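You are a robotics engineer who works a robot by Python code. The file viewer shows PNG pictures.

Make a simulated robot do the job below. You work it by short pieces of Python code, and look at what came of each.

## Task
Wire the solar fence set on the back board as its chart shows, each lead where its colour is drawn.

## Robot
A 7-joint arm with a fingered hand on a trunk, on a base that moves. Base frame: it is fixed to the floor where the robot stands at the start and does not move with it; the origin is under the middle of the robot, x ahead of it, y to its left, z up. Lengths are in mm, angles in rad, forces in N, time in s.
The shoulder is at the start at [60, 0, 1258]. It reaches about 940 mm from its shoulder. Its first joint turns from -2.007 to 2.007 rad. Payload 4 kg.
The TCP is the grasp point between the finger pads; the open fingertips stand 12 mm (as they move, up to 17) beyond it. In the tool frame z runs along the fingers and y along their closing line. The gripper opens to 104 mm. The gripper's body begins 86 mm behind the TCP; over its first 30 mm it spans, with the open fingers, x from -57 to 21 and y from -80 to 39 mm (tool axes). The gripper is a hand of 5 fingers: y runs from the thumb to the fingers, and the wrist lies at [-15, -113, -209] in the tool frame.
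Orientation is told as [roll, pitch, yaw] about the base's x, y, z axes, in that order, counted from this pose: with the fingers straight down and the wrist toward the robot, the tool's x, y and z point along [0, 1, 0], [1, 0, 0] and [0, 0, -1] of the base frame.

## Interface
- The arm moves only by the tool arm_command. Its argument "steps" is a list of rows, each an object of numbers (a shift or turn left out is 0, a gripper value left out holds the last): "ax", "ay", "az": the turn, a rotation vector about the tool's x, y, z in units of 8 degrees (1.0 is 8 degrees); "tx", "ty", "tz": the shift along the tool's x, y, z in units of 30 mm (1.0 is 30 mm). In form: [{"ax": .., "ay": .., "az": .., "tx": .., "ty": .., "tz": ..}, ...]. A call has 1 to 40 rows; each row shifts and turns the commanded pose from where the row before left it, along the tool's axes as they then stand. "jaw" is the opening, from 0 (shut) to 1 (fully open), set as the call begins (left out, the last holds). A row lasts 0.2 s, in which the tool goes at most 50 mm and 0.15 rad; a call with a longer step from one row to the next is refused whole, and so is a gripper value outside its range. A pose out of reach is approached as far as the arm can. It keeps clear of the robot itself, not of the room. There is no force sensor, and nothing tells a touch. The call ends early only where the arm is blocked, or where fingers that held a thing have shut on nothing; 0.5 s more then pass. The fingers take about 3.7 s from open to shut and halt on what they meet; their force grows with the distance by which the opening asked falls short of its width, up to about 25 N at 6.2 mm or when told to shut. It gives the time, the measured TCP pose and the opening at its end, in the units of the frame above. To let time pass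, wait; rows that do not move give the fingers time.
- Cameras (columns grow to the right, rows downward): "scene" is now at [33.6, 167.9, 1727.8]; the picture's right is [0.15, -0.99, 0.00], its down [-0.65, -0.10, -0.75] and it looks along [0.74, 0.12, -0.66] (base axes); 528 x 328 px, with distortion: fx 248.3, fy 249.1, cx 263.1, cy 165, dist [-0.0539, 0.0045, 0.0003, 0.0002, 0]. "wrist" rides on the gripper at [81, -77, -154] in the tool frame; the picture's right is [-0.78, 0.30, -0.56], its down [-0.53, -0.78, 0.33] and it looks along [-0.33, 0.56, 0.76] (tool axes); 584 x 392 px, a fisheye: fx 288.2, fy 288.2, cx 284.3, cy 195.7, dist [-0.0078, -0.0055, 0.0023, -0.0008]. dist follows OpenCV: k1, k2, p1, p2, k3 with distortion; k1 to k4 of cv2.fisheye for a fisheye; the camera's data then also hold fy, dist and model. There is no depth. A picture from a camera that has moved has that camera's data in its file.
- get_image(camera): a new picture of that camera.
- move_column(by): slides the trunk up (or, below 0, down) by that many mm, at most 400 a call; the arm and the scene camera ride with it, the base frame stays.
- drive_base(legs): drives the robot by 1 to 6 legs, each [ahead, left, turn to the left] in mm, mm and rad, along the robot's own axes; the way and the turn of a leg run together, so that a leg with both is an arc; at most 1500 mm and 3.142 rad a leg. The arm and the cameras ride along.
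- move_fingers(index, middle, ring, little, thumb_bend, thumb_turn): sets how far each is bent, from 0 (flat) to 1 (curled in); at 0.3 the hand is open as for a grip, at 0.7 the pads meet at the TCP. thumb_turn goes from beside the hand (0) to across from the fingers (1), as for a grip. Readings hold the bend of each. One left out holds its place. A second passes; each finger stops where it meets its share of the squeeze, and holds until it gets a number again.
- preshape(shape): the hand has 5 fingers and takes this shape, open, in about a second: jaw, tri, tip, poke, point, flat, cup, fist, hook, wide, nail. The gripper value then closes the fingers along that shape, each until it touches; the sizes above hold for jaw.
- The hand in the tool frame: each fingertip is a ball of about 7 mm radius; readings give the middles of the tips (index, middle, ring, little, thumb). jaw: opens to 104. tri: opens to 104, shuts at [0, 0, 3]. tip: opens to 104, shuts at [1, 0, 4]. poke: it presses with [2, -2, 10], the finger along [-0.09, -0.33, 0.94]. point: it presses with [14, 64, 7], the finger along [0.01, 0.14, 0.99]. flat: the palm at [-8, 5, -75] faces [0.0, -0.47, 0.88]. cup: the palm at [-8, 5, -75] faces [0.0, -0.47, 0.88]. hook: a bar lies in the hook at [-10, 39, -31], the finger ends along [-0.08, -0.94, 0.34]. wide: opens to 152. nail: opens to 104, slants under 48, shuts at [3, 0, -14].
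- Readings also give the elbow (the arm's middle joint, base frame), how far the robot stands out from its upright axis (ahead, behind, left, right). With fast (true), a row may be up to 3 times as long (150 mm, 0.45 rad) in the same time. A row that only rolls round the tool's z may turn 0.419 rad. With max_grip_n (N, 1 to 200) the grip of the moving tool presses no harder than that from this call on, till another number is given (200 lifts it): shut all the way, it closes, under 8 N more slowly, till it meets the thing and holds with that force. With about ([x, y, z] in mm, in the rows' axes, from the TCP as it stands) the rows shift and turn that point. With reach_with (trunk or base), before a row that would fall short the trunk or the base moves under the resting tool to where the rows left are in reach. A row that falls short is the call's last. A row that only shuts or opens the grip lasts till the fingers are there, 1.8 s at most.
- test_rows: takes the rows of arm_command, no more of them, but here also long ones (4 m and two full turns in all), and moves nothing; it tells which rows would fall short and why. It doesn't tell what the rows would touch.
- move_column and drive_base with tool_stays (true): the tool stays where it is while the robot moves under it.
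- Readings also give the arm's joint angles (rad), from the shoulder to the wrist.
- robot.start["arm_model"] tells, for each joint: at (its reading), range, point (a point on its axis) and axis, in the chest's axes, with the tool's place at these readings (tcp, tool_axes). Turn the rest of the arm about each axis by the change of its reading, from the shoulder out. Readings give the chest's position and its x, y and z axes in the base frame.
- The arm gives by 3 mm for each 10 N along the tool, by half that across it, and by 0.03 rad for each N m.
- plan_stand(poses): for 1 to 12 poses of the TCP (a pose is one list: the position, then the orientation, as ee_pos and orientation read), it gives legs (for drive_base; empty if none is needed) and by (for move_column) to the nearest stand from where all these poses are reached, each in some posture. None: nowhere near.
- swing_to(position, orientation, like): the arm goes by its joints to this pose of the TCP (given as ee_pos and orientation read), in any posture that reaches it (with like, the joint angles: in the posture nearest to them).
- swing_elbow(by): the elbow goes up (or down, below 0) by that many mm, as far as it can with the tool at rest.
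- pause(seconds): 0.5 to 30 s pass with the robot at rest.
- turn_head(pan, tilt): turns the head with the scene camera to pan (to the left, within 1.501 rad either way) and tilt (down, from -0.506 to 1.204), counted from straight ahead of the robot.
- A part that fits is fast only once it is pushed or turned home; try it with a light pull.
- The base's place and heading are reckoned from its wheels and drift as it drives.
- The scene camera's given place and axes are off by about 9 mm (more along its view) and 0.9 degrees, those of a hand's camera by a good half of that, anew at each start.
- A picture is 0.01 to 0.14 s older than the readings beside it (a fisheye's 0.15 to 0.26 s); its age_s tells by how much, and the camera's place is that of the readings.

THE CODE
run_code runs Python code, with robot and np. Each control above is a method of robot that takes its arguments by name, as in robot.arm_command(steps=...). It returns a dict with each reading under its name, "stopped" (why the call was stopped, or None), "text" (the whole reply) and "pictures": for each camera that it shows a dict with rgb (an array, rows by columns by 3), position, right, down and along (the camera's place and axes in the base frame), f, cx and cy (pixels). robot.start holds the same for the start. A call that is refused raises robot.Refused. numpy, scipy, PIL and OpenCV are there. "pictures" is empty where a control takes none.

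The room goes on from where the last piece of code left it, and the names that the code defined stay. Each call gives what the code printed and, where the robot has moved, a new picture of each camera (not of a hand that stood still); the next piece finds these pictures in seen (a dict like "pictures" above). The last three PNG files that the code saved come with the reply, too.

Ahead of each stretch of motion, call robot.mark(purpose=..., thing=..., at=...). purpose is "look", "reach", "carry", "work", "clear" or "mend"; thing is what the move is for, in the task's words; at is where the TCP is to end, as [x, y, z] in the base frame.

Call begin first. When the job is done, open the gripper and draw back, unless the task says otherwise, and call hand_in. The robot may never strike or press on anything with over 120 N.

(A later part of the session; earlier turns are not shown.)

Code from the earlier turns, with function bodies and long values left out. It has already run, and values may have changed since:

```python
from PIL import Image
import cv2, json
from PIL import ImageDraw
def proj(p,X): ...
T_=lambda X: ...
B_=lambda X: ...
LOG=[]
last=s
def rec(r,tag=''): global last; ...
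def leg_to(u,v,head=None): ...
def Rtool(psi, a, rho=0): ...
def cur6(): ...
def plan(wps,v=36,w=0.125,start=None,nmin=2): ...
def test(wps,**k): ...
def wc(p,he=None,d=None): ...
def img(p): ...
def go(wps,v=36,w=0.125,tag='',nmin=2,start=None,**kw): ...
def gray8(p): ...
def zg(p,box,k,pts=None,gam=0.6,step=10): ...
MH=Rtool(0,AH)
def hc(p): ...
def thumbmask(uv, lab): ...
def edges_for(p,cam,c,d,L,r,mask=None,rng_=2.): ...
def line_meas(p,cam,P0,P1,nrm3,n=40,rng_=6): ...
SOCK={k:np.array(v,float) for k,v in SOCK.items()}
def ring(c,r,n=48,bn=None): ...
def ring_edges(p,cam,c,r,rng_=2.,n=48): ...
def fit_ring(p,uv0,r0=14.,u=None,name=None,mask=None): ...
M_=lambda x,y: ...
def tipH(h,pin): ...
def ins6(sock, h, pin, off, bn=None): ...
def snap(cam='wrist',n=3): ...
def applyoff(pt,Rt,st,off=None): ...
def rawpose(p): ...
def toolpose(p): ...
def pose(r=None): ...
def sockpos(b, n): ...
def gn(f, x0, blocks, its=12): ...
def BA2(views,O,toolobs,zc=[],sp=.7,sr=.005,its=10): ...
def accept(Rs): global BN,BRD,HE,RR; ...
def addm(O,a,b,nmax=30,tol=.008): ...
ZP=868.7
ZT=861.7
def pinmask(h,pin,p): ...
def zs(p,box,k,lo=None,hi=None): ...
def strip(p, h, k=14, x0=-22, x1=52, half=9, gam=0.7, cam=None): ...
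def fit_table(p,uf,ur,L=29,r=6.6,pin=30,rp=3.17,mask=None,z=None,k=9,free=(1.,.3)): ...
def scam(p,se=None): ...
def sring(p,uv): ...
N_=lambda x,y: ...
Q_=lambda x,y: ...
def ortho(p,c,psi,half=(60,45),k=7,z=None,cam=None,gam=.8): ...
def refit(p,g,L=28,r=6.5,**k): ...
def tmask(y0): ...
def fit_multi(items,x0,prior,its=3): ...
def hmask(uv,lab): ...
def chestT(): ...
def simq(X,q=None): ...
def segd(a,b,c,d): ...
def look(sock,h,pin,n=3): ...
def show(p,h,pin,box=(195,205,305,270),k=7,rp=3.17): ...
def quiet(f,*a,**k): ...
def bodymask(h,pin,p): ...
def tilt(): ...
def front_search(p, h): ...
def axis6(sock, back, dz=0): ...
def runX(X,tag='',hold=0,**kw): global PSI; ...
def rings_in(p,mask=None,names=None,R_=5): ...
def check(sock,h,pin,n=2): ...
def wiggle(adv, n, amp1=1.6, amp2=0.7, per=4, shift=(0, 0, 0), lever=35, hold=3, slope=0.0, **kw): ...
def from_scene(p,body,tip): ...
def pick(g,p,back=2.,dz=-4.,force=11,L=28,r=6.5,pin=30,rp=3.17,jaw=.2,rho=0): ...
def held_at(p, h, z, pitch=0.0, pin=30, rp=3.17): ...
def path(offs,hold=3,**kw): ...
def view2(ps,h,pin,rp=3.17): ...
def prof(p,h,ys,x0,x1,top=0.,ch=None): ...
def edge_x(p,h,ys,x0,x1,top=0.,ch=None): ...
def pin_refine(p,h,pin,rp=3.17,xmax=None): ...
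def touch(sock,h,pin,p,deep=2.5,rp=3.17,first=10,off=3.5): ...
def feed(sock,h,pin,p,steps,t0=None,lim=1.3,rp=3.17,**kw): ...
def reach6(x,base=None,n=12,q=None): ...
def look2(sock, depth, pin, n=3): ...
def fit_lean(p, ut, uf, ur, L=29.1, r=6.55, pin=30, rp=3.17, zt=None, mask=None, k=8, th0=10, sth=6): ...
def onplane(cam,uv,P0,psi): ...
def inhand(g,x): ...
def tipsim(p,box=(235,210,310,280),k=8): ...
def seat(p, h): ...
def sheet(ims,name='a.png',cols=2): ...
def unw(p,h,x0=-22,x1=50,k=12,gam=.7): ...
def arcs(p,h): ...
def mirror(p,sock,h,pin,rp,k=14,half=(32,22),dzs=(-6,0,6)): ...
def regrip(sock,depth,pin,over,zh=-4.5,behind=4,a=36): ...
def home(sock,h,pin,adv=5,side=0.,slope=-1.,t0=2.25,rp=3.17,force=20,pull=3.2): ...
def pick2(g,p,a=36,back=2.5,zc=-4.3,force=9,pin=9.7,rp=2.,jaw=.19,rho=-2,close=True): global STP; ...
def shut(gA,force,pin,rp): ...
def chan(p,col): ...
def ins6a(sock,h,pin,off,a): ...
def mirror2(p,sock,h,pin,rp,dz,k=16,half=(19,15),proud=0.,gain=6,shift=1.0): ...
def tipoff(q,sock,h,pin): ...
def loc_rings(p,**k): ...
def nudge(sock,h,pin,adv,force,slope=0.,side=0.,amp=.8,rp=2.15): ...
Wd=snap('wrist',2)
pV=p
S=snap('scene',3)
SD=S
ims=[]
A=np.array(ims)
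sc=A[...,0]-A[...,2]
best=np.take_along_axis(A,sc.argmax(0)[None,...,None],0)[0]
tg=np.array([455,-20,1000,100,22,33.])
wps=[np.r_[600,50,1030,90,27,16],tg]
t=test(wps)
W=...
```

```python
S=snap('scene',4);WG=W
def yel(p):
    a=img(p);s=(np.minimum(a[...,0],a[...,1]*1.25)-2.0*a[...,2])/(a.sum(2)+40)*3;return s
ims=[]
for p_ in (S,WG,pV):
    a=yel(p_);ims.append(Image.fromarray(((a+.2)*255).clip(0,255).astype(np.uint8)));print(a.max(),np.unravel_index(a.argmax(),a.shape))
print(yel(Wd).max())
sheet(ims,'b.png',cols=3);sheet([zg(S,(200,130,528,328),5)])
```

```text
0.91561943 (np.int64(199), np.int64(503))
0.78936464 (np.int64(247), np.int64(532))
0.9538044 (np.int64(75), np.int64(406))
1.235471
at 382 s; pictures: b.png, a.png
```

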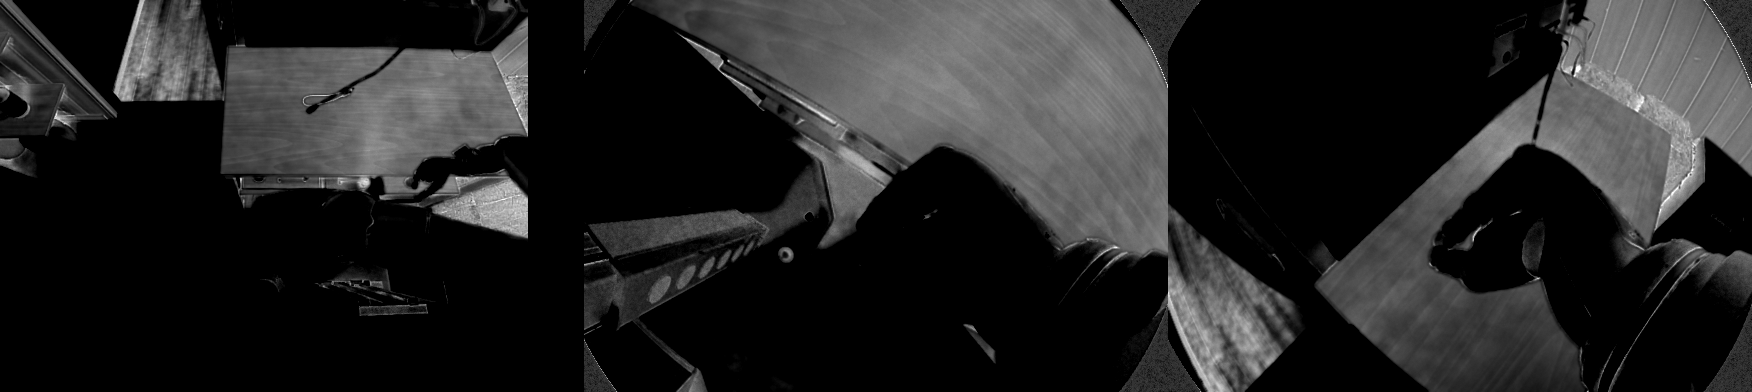

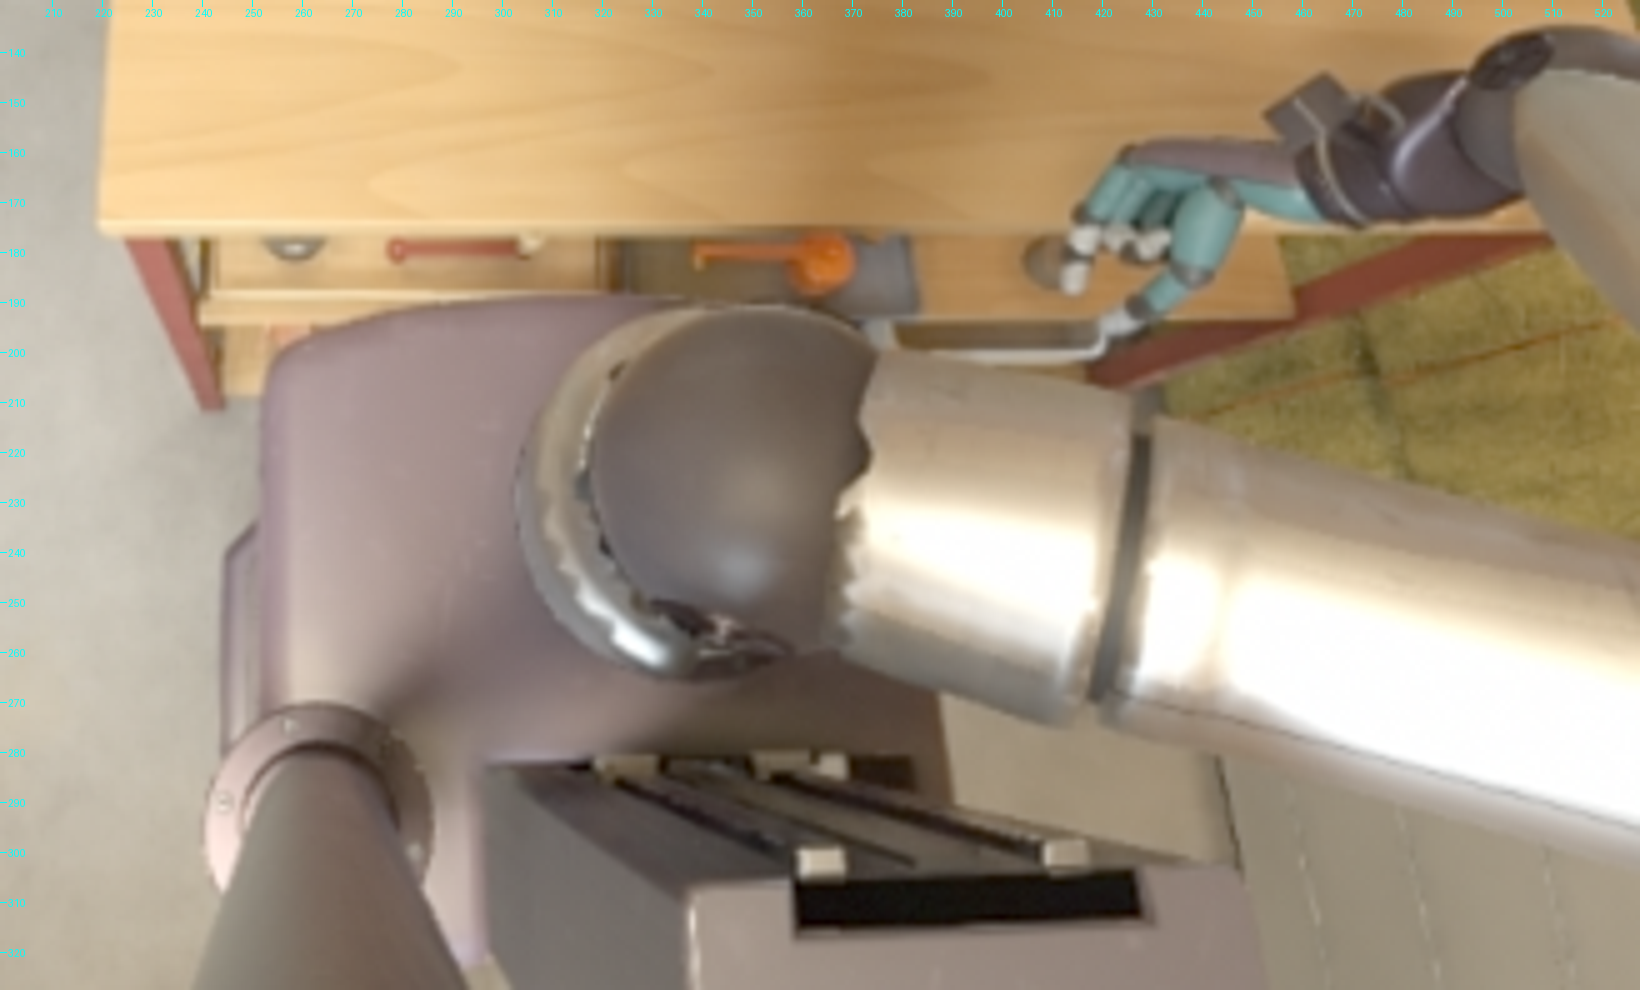

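```python
tg=np.array([470,-330,1030,75,30,25.])
robot.mark(purpose='look',thing='yellow lead (fallen off the table)',at=B_(tg[:3]).round().tolist())
wps=[tg]
t=test(wps);print(simq(plan(wps)))
if 'would fall short' not in t['text']:
    go(wps,hold=2)
    r=rec(robot.turn_head(pan=1.4,tilt=.95));S=snap('scene',3)
    W=snap();sheet([zg(W,(0,0,584,392),3),zg(S,(0,0,528,328),3)],cols=1)
```

```text
11 rows: would fall short: row 10, 11 (row 10: joint 4 at its end (1 is at the shoulder); short by 16.0 mm and 0.017 rad; no clear posture reaches the last pose from here; it does with the base 0.0 mm ahead and -100.0 to the left; it does with the tool turned by [-0.297, -0.436, -0.017] rad about the base axes; with reach_with the robot looks for a place from which the rows are in reach)
fingertips at the last pose, as now bent (base frame): [[583.0, -2.0, 1022.0], [590.0, -34.0, 1067.0], [593.0, -52.0, 1068.0], [597.0, -66.0, 1068.0], [552.0, -13.0, 1038.0]]
(array([ 1.223,  1.745,  1.004,  0.035, -0.638,  2.007, -1.082]), array([ 319.704,  287.814, 1258.299]), array([ 436.252,  -36.522, 1197.336]), array([ 562.035, -356.087, 1129.765]))
at 382 s; pictures: scene, wrist
```

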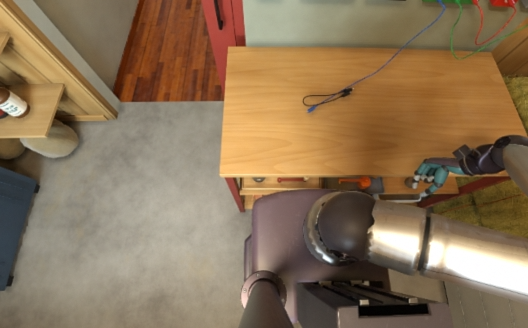

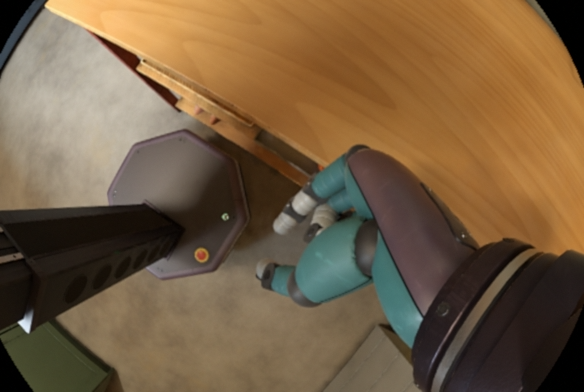

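```python
HM=Image.new('L',(584,392),0);ImageDraw.Draw(HM).polygon([(255,262),(272,220),(312,170),(355,143),(395,158),(470,237),(520,236),(584,255),(584,392),(420,392),(410,345),(375,295),(305,308),(260,288)],fill=1);HM=np.array(HM)
def vis(x,P):
    R=Rtool(*x[3:]);Q=(P-x[:3])@R@MH.T;c=hc(WG);uv=proj(c,Q);ok=((Q-c['position'])@c['along']>0)&(uv[:,0]>5)&(uv[:,0]<578)&(uv[:,1]>5)&(uv[:,1]<386)&(np.hypot(uv[:,0]-284,uv[:,1]-196)<305)
    i=uv.clip([0,0],[583,391]).astype(int);return ok&(HM[i[:,1],i[:,0]]==0)
P=np.array([(u,v,0) for u in range(100,580,40) for v in range(-660,50,40)],float);P=P[~vis(cur6(),P)];print(len(P))
res=[]
for u in(330,420):
  for v in(-60,-200):
    for psi in(-40,-10,20,50,80):
      for a in(0,15,30):
        for rho in(0,20):
            x=np.array([u,v,1030,psi,a,rho],float);res.append((vis(x,P).mean(),x))
res.sort(key=lambda r:-r[0]+.0012*abs(r[1][3]-100))
for f,x in res[:8]: print(round(f,2),x,reach6(x,n=5))
```

```text
141
1.0 [ 330. -200. 1030.   80.    0.    0.] (np.float64(0.59), array([ 1.21,  1.04, -0.87,  1.57, -1.71, -1.42,  0.74]))
1.0 [ 420.  -60. 1030.   80.    0.    0.] (np.float64(0.54), array([ 0.92,  0.76, -0.82,  2.12, -1.66, -1.16,  0.58]))
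1.0 [ 420. -200. 1030.   80.    0.    0.] (np.float64(0.71), array([ 1.04,  1.  , -0.83,  1.62, -1.67, -1.3 ,  0.85]))
0.99 [ 330.  -60. 1030.   80.    0.    0.] (np.float64(0.59), array([ 1.13,  0.83, -0.89,  2.07, -1.76, -1.32,  0.44]))
0.96 [ 420. -200. 1030.   80.   15.    0.] (np.float64(0.56), array([ 1.4 ,  0.96, -0.34,  1.39,  1.02,  1.26, -1.92]))
1.0 [ 330. -200. 1030.   50.    0.    0.] (np.float64(0.85), array([ 1.11,  0.96, -0.9 ,  1.8 , -1.47, -1.15,  0.99]))
1.0 [ 330. -200. 1030.   50.    0.   20.] (np.float64(0.84), array([ 0.91,  1.1 , -1.11,  1.64, -1.73, -1.17,  1.38]))
1.0 [ 420. -200. 1030.   50.    0.    0.] (np.float64(0.82), array([ 1.1 ,  0.8 , -0.59,  1.83,  1.59,  0.82, -2.06]))
at 382 s; pictures: none, as the robot has not moved
```

```python
tg=np.array([420,-60,1030,80,0,0.])
robot.mark(purpose='look',thing='yellow lead (fallen off the table)',at=B_(tg[:3]).round().tolist())
t=test([tg])
if 'would fall short' not in t['text']:
    go([tg],hold=3);W=snap();WG2=W;sheet([zg(W,(0,0,584,392),3)],cols=1)
```

```text
8 rows: every row is in reach
fingertips at the last pose, as now bent (base frame): [[395.0, 196.0, 1027.0], [378.0, 179.0, 1078.0], [382.0, 163.0, 1086.0], [386.0, 152.0, 1093.0], [361.0, 181.0, 1028.0]]
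t 383.8 pose [ 419.6  -57.4 1029.    79.6   -0.3   -0.1] gap 21.1 q [1.965, 0.6, 0.401, 2.126, 0.894, 0.553, -2.258] elbow [ 246.  111. 1547.] chest [ 263.  294. 1258.]
   err [-0.41  2.64 -1.   -0.35 -0.34 -0.11] tilt -0.23
at 384 s; pictures: scene, wrist, a.png
```

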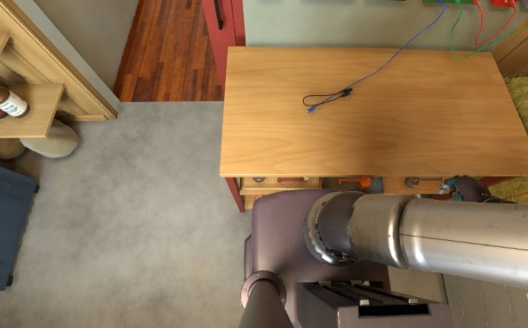

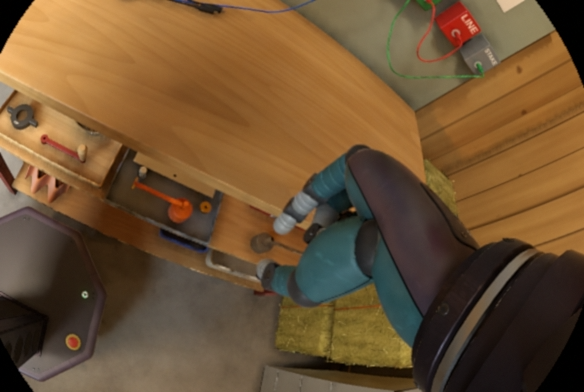

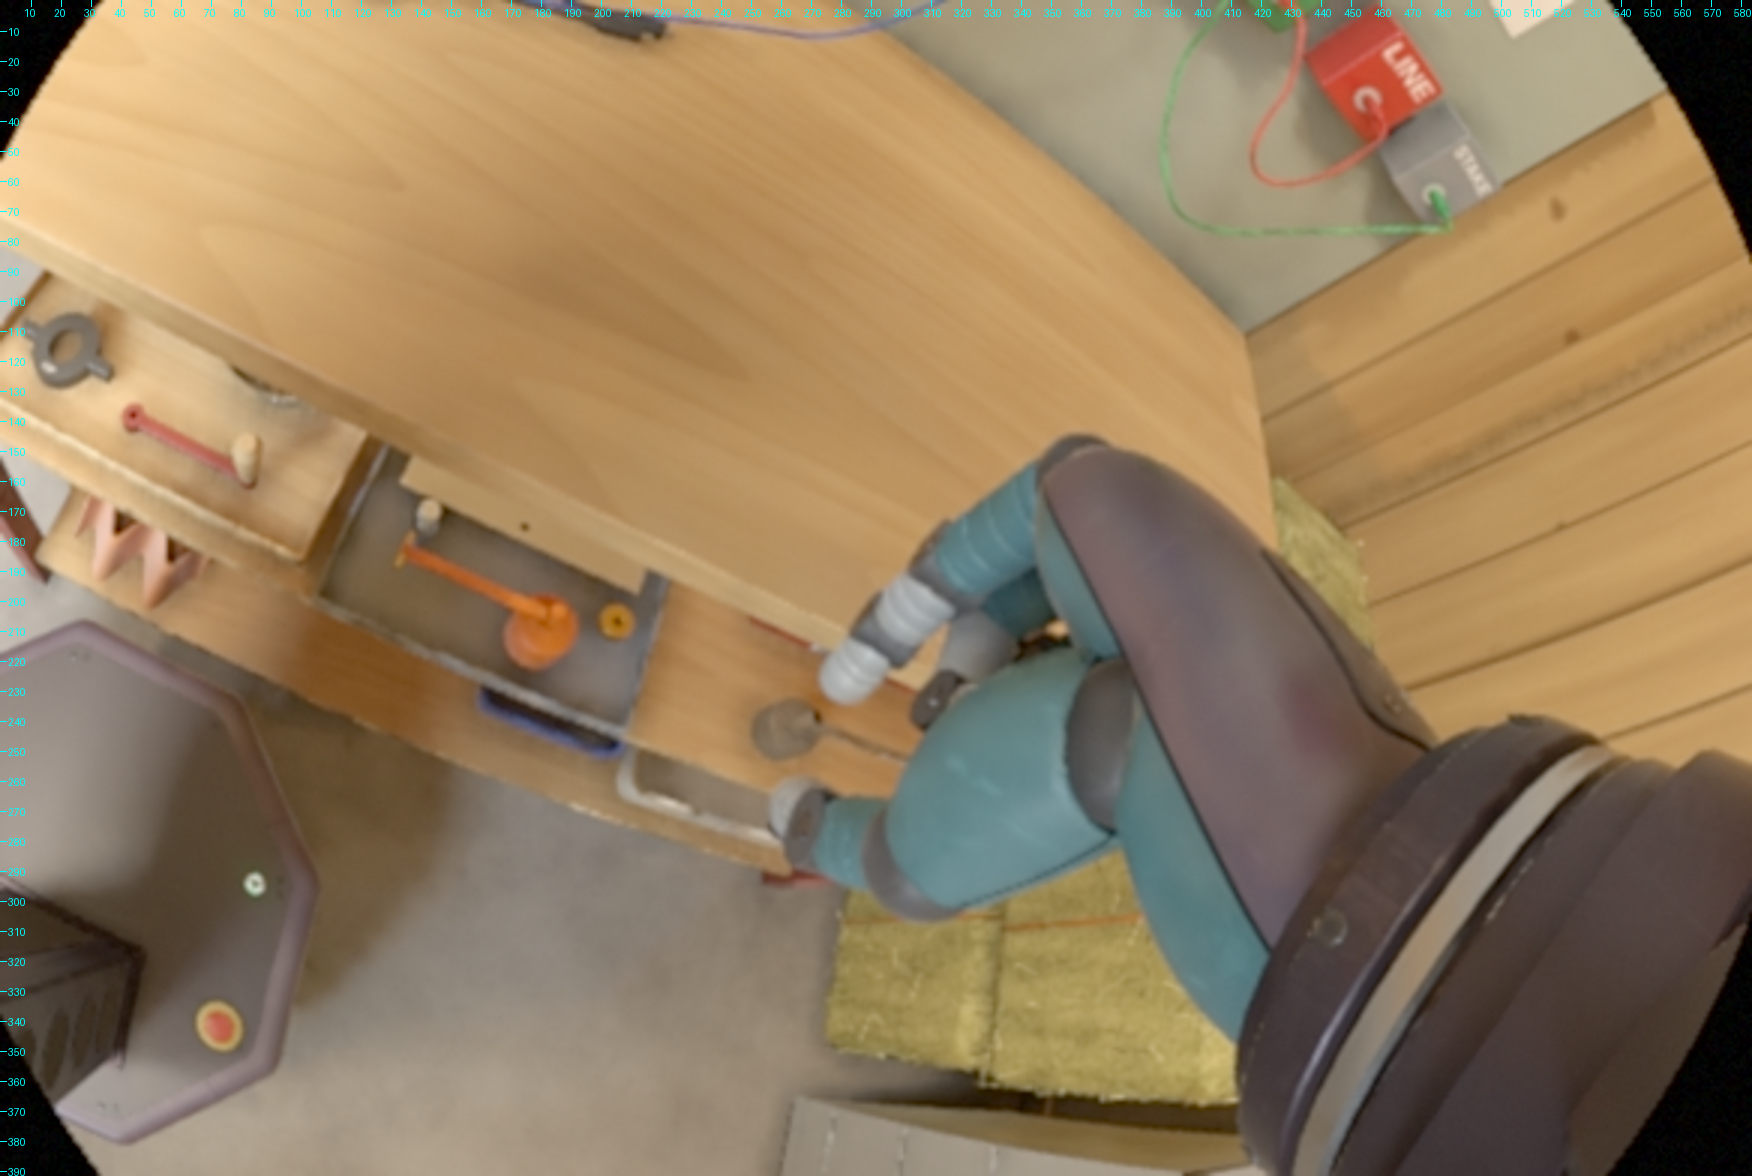

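```python
r=rec(robot.turn_head(pan=1.35,tilt=.8));S=snap('scene',3);SL=S
sheet([zg(S,(0,0,528,328),3),zs(pV,(140,290,240,360),9)],cols=1)
```

```text
at 386 s; pictures: scene, wrist, a.png
```

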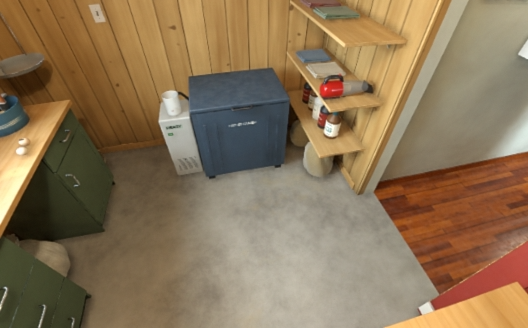

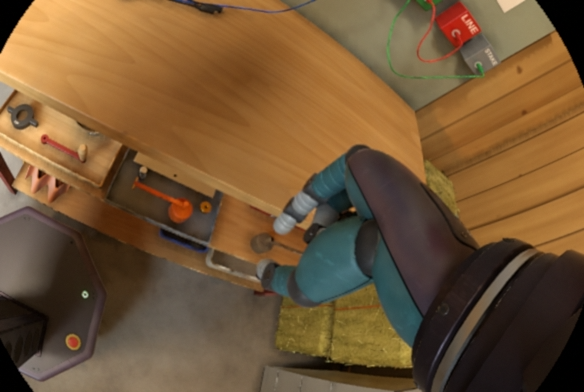

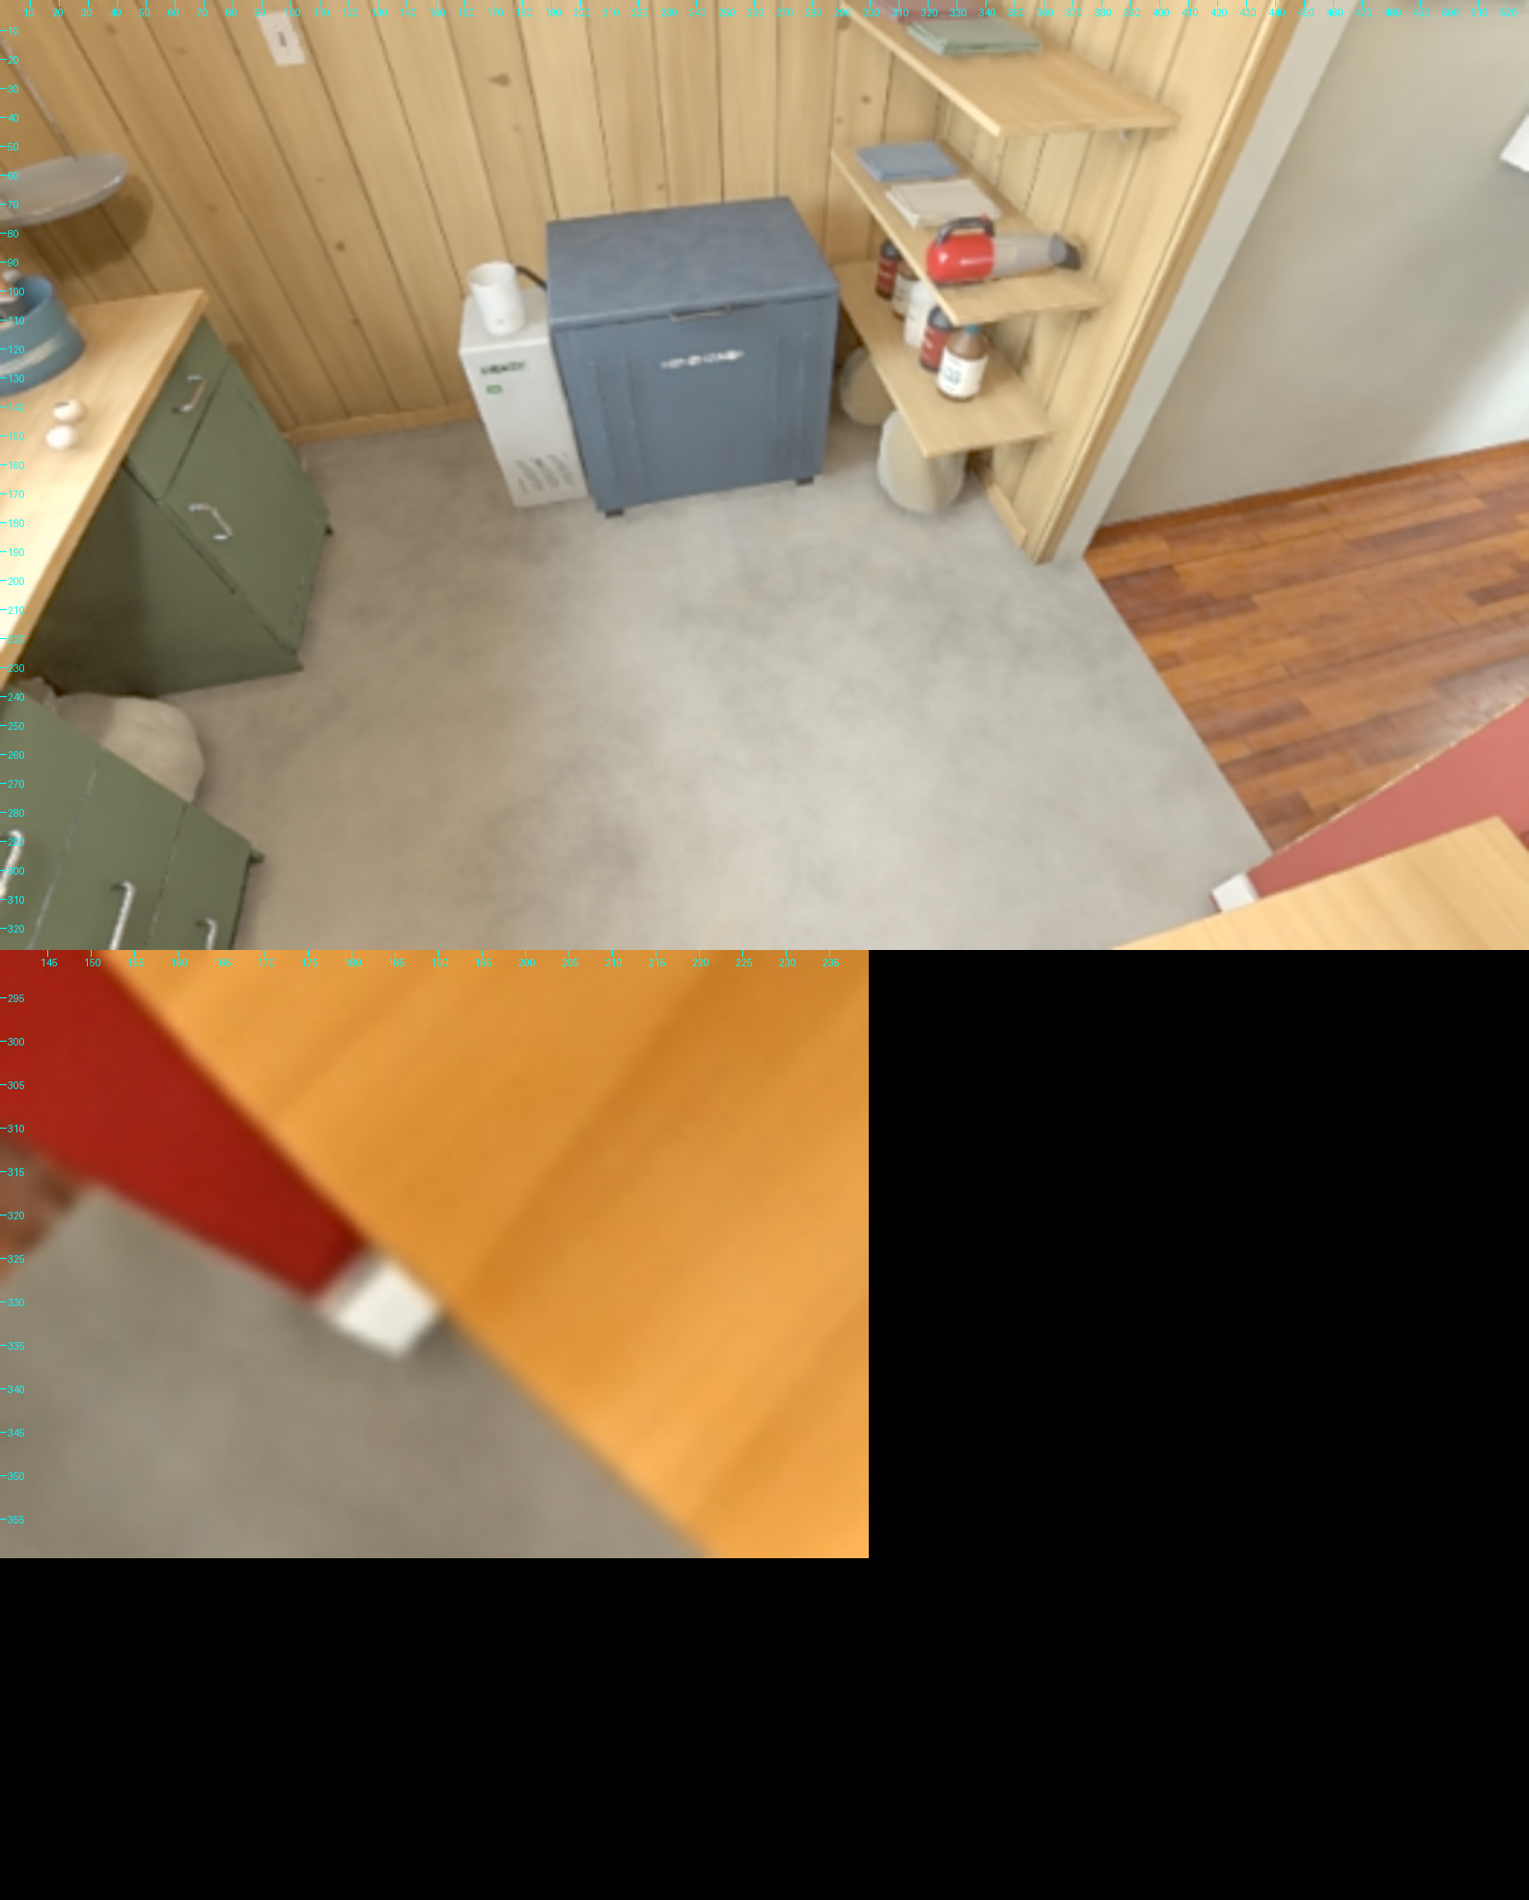

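```python
for tg in ([400,-220,1230,-25,36,-22.],[420,-200,1200,-15,36,-20.]):
    tg=np.array(tg);t=test([tg]);print(simq(plan([tg])))
    if 'would fall short' not in t['text']:
        robot.mark(purpose='look',thing='yellow lead (lost)',at=B_(tg[:3]).round().tolist())
        go([tg],hold=3);W=snap();WG3=W;sheet([zg(W,(0,0,584,392),3)],cols=1);break
```

```text
17 rows: every row is in reach
fingertips at the last pose, as now bent (base frame): [[458.0, 25.0, 1235.0], [416.0, 53.0, 1261.0], [399.0, 52.0, 1257.0], [385.0, 50.0, 1255.0], [453.0, 60.0, 1222.0]]
(array([ 0.921,  0.249, -0.606,  2.216,  2.862,  0.485, -2.229]), array([ 319.477,  288.348, 1257.911]), array([ 371.173,  219.161, 1597.092]), array([ 347.086,  -12.754, 1336.042]))
t 390.7 pose [ 402.2 -221.8 1232.6  -24.5   35.9  -21.7] gap 21.1 q [0.749, 0.288, -0.812, 2.204, 2.827, 0.487, -2.065] elbow [ 398.  223. 1592.] chest [ 265.  294. 1257.]
   err [ 2.22 -1.85  2.6   0.48 -0.08  0.28] tilt 0.28
at 391 s; pictures: scene, wrist, a.png
```

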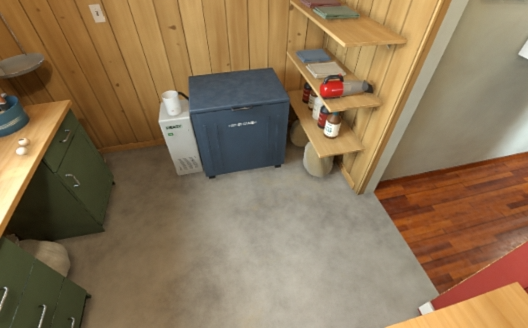

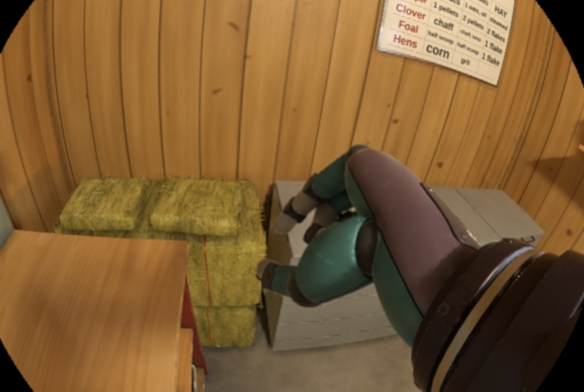

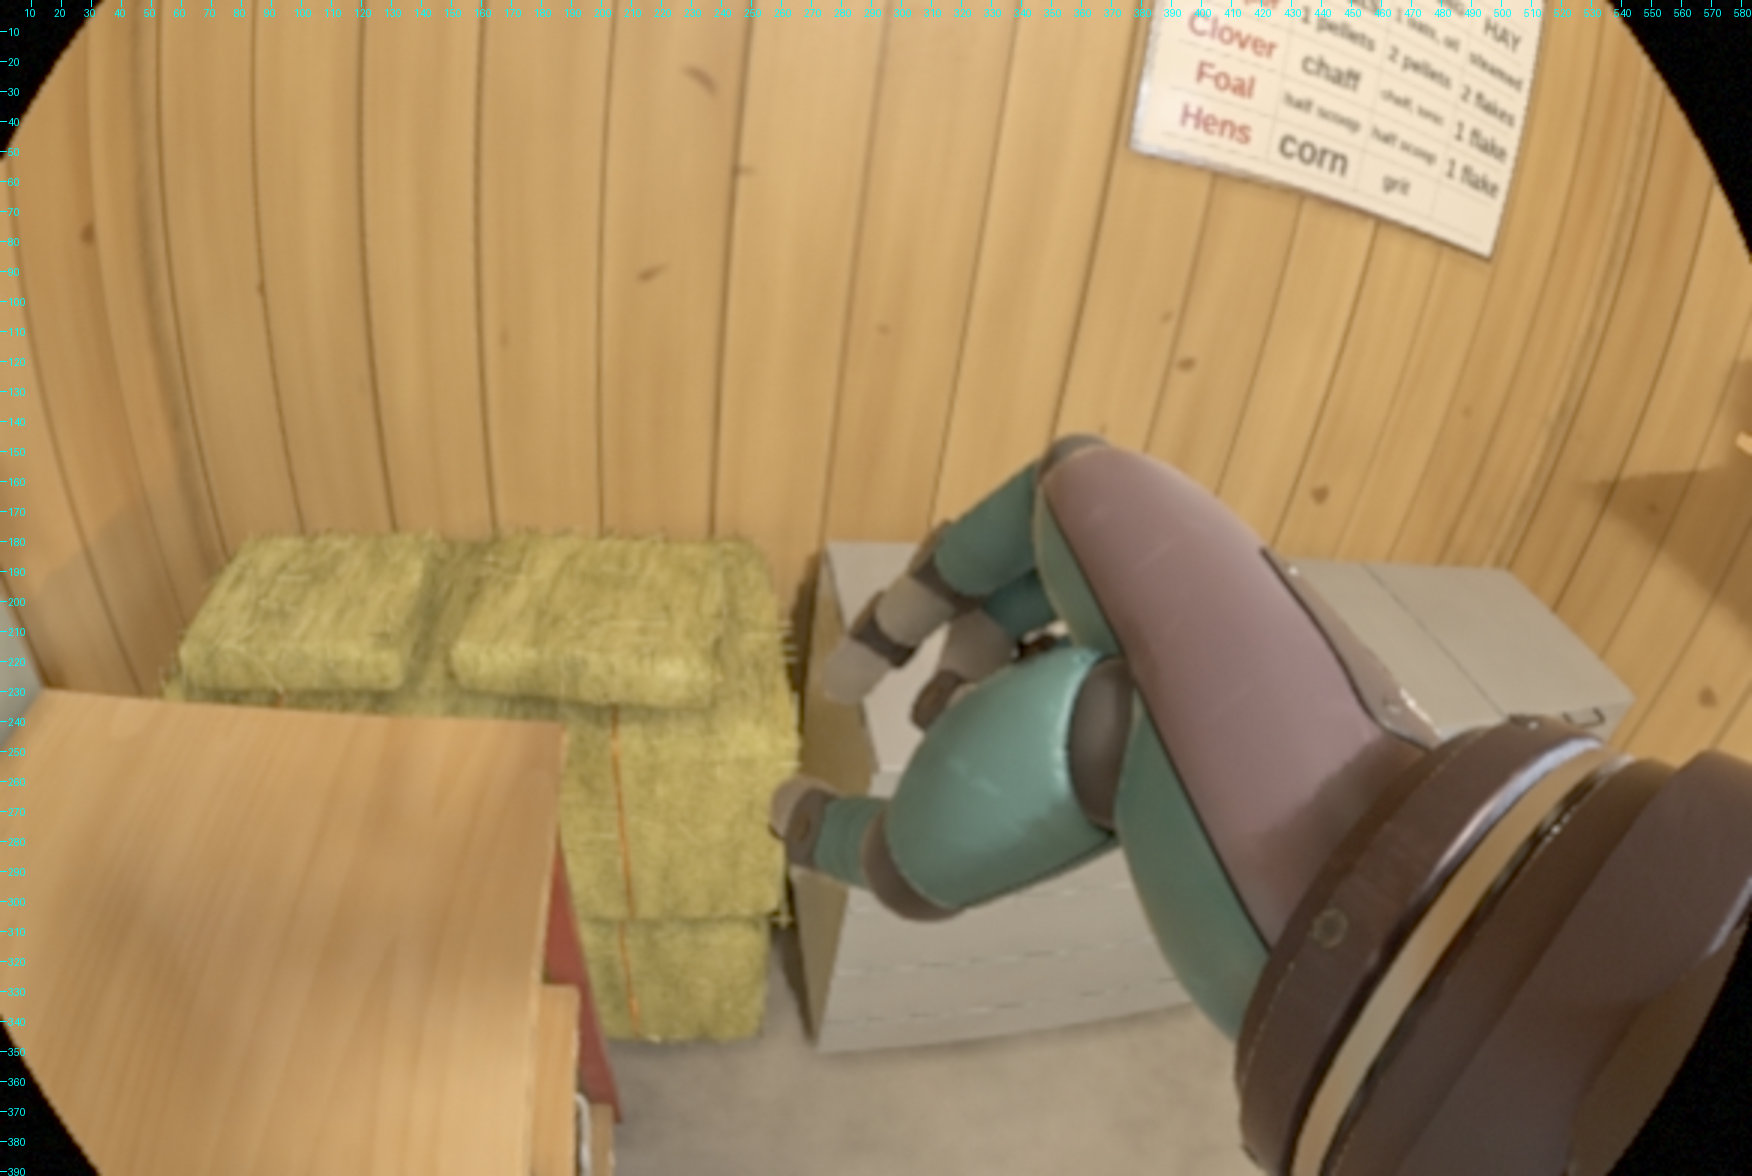

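```python
import inspect
print(cur6().round(1))
print({k:v for k,v in last.items() if k not in ('pictures','text')})
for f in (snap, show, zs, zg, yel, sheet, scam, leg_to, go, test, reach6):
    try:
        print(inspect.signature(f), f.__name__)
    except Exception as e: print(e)
S=snap('scene'); W=snap('wrist')
from PIL import Image
Image.fromarray(S['rgb'].astype(np.uint8)).resize((1056,656),Image.LANCZOS).save('s.png')
Image.fromarray(W['rgb'].astype(np.uint8)).resize((1168,784),Image.LANCZOS).save('w.png')
```

```text
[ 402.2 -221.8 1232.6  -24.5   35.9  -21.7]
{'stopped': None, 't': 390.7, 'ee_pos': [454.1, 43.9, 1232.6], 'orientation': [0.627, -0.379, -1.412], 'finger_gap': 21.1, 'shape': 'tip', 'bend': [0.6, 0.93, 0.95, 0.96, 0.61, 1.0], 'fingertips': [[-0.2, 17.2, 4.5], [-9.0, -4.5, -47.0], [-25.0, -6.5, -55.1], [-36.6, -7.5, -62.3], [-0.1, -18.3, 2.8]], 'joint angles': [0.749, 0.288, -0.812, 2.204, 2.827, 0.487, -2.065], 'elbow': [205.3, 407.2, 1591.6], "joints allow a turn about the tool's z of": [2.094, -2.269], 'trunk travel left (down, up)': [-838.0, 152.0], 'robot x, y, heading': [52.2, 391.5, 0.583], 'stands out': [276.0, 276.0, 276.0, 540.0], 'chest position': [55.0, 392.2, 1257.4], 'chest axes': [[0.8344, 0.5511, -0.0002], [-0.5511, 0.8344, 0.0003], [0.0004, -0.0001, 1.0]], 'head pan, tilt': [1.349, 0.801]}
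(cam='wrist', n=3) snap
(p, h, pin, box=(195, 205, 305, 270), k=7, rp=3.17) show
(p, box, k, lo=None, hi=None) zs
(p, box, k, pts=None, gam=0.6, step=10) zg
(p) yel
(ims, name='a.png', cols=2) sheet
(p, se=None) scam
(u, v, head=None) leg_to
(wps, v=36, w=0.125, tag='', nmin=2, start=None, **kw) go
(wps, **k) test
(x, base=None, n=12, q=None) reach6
at 391 s; pictures: s.png, w.png
```

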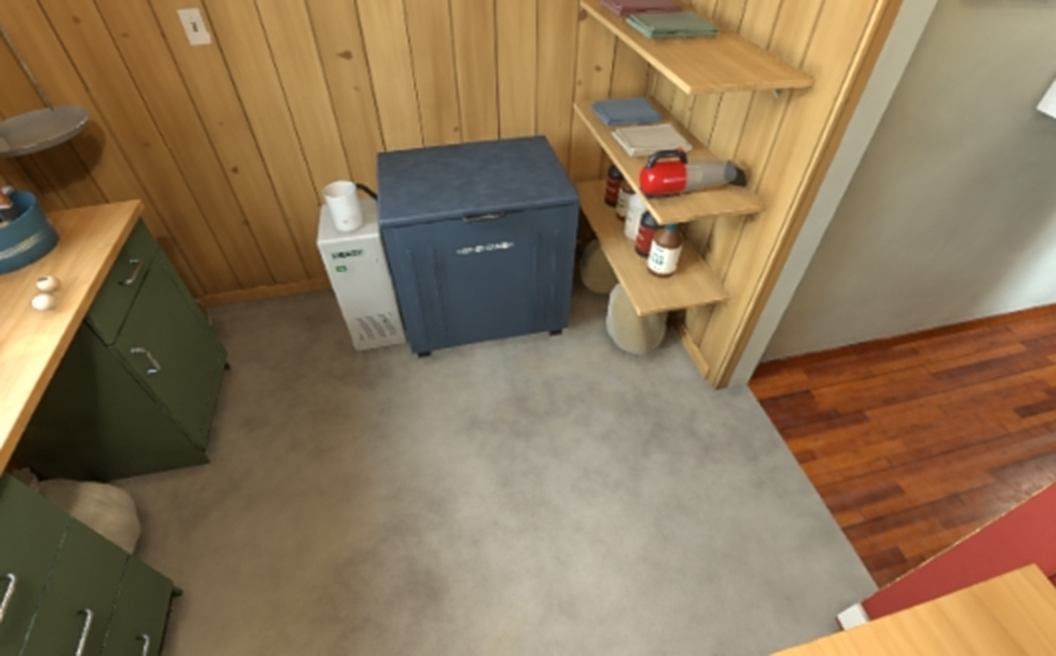

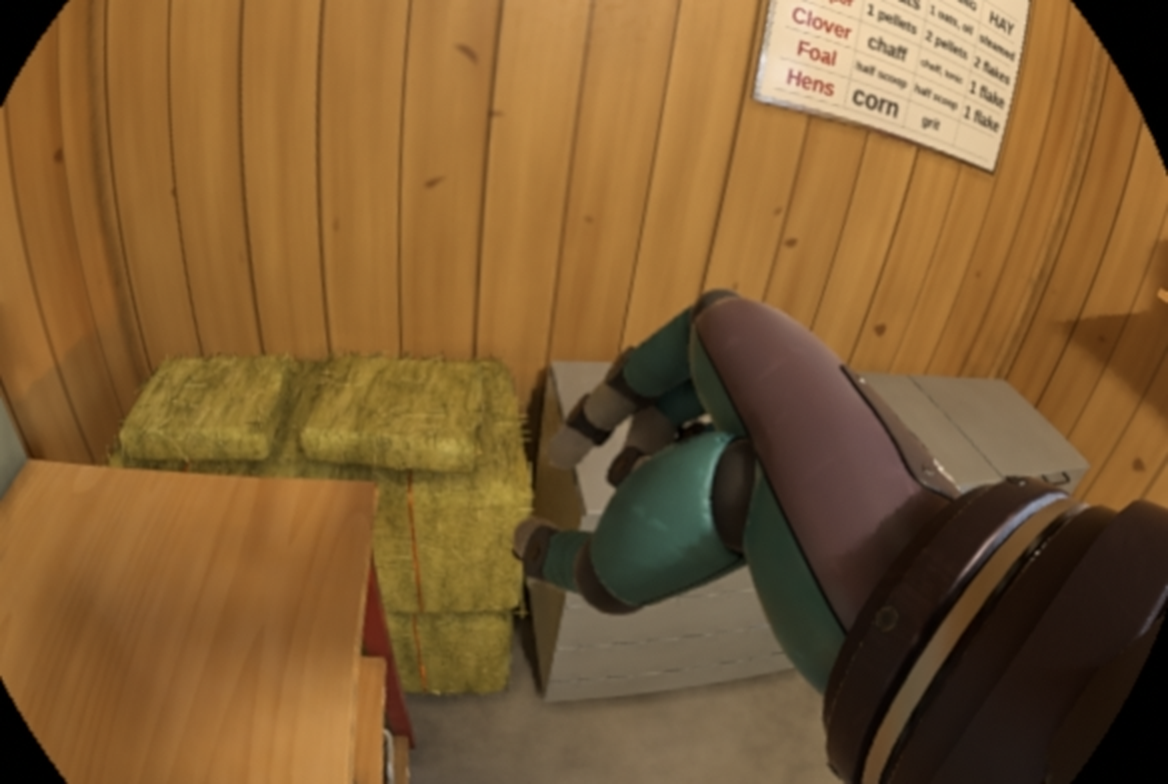

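```python
for i,(tg,r) in list(enumerate(LOG))[-22:]:
    print(i,r['t'],T_(r['ee_pos']).round(),r['finger_gap'],r['joint angles'],T_(r['elbow']).round(),r['head pan, tilt'],r['robot x, y, heading'],r['stopped'],list(r['pictures']))
```

```text
156 335.0 [1057. -142. 1167.] 5.1 [-0.543, 1.265, -0.759, 0.478, -0.052, 1.312, 2.107] [ 608. -100. 1363.] [0.155, 0.723] [362.7, -76.4, 0.579] None []
157 336.5 [1060. -142. 1168.] 7.1 [-0.531, 1.278, -0.759, 0.447, -0.054, 1.321, 2.103] [ 607. -100. 1358.] [0.155, 0.723] [362.7, -76.4, 0.579] None []
158 337.9 [1056. -142. 1167.] 7.0 [-0.565, 1.243, -0.766, 0.539, -0.061, 1.271, 2.11] [ 605.  -95. 1369.] [0.155, 0.723] [362.9, -76.3, 0.579] None []
159 338.8 [1054. -143. 1166.] 6.2 [-0.574, 1.236, -0.768, 0.559, -0.063, 1.262, 2.114] [ 599.  -91. 1374.] [0.155, 0.723] [362.8, -76.4, 0.579] None []
160 340.4 [1051. -144. 1163.] 26.9 [-0.576, 1.236, -0.766, 0.569, -0.061, 1.26, 2.114] [ 598.  -91. 1373.] [0.155, 0.723] [362.7, -76.4, 0.579] None []
161 342.2 [1052. -144. 1159.] 17.9 [-0.677, 1.19, -0.822, 0.792, -0.093, 1.033, 2.236] [ 574.  -66. 1390.] [0.155, 0.723] [362.8, -76.4, 0.579] None []
162 344.0 [1052. -144. 1158.] 10.6 [-0.677, 1.189, -0.822, 0.794, -0.094, 1.033, 2.234] [ 575.  -69. 1390.] [0.155, 0.723] [362.8, -76.4, 0.579] None []
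163 345.5 [1056. -144. 1159.] 8.1 [-0.648, 1.22, -0.817, 0.721, -0.087, 1.079, 2.232] [ 581.  -74. 1379.] [0.155, 0.723] [362.6, -76.6, 0.579] None []
164 347.2 [1052. -142. 1160.] 8.0 [-0.682, 1.19, -0.826, 0.798, -0.096, 1.031, 2.243] [ 574.  -66. 1389.] [0.155, 0.723] [362.8, -76.4, 0.579] None []
165 348.6 [1052. -143. 1161.] 26.3 [-0.675, 1.196, -0.824, 0.784, -0.094, 1.04, 2.241] [ 574.  -65. 1387.] [0.155, 0.723] [362.7, -76.4, 0.579] None []
166 353.1 [ 602. -280.  905.] 19.8 [-0.269, 1.468, -0.73, 2.32, -0.761, -1.689, 1.026] [ 656. -177. 1292.] [0.155, 0.723] [362.7, -76.4, 0.579] None []
167 355.5 [ 610. -281.  872.] 19.0 [-0.18, 1.573, -0.625, 2.217, -0.674, -1.724, 1.016] [ 665. -209. 1259.] [0.155, 0.723] [362.8, -76.4, 0.579] None []
168 357.0 [ 610. -281.  872.] 9.1 [-0.18, 1.574, -0.623, 2.217, -0.674, -1.726, 1.014] [ 662. -210. 1257.] [0.155, 0.723] [362.7, -76.4, 0.579] None []
169 360.2 [ 699. -243.  935.] 7.4 [-0.438, 1.164, -0.522, 2.344, -0.291, -1.218, 1.353] [ 612. -134. 1397.] [0.155, 0.723] [362.8, -76.4, 0.579] None []
170 363.6 [707. 318. 935.] 7.4 [-0.435, 1.168, -0.522, 2.339, -0.295, -1.218, 1.353] [ 618.  423. 1396.] [0.155, 0.723] [52.3, 391.4, 0.583] None []
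171 369.5 [ 882.  478. 1263.] 0.2 [-0.489, 0.433, 0.101, 1.574, 2.128, -0.991, -0.63] [ 453.  359. 1573.] [0.155, 0.723] [52.2, 391.5, 0.583] stopped in row 20: the held thing left the tool; the commanded pose is now the measured one []
172 376.4 [ 722.  222. 1061.] 21.1 [1.299, 0.749, 0.846, 2.25, -1.044, -0.202, 0.791] [ 384.   63. 1517.] [0.155, 0.723] [52.2, 391.5, 0.583] None []
173 377.7 [ 722.  222. 1060.] 21.1 [1.299, 0.749, 0.845, 2.25, -1.042, -0.204, 0.791] [ 391.   65. 1514.] [0.002, 1.201] [52.3, 391.5, 0.583] None []
174 381.6 [454. -16. 997.] 21.1 [1.946, 1.117, 1.031, 1.82, -0.826, 1.084, -0.517] [ 208.    1. 1412.] [0.002, 1.201] [52.3, 391.5, 0.583] None []
175 383.8 [ 419.  -53. 1029.] 21.1 [1.965, 0.6, 0.401, 2.126, 0.894, 0.553, -2.258] [ 246.  111. 1547.] [0.002, 1.201] [52.3, 391.5, 0.583] None []
176 385.7 [ 419.  -53. 1029.] 21.1 [1.965, 0.6, 0.401, 2.126, 0.892, 0.553, -2.257] [ 246.  111. 1547.] [1.349, 0.801] [52.3, 391.5, 0.583] None []
177 390.7 [ 401. -218. 1233.] 21.1 [0.749, 0.288, -0.812, 2.204, 2.827, 0.487, -2.065] [ 398.  223. 1592.] [1.349, 0.801] [52.2, 391.5, 0.583] None []
at 391 s; pictures: none, as the robot has not moved
```

```python
robot.mark(purpose='look',thing='black lead',at=[round(x) for x in last['ee_pos']])
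rec(robot.turn_head(pan=-0.1,tilt=0.723))
S=snap('scene',6)
Image.fromarray(img(S).clip(0,255).astype(np.uint8)).resize((1584,984),Image.LANCZOS).save('s.png')
print(scam(S)['position'])
```

```text
[ 296.011  432.431 1721.869]
at 393 s; pictures: scene, wrist, s.png
```

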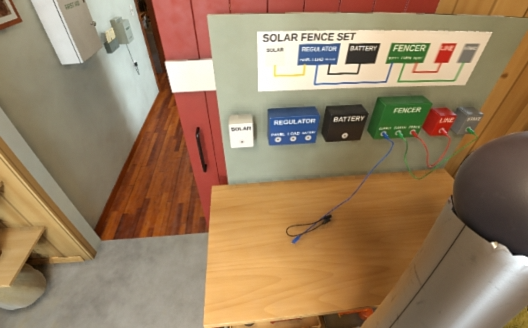

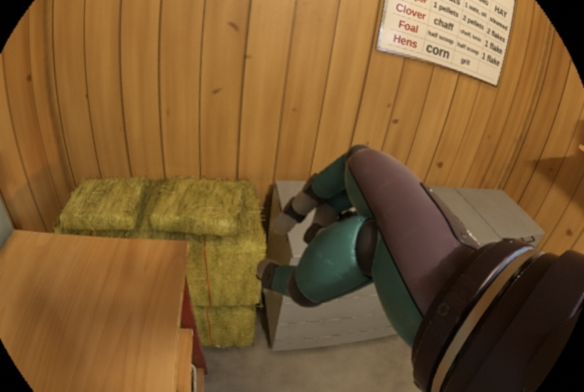

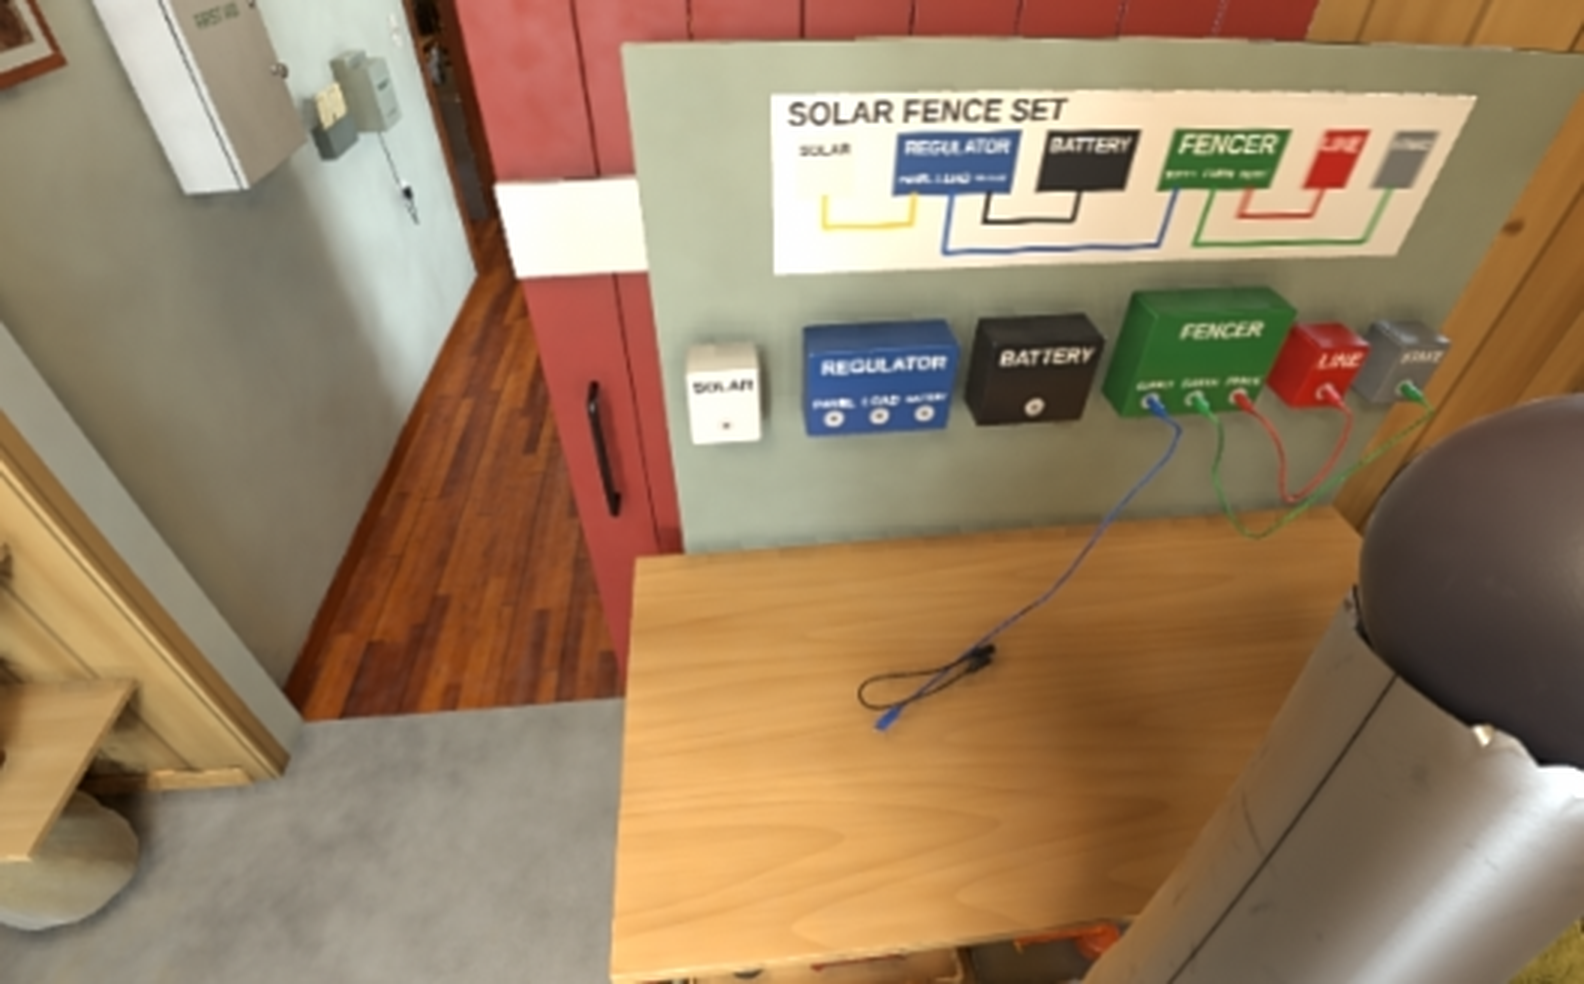

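```python
c=scam(S)
im1=zg(S,(280,200,345,250),16,gam=.7)
im2=ortho(S,np.array([870,170,ZP]),90,half=(140,100),k=4,z=ZT+5,cam=c)
sheet([im1,im2])
for n in ('panel','load','rbat','bat','solar'): print(n,proj(c,SOCK[n]).round(1))
print(chestT()[0])
```

```text
panel [277.7 138.9]
load [292.8 138.1]
rbat [307.7 137.3]
bat [344.4 135.4]
solar [241.7 140.9]
[ 262.7    289.012 1257.4  ]
at 393 s; pictures: a.png
```

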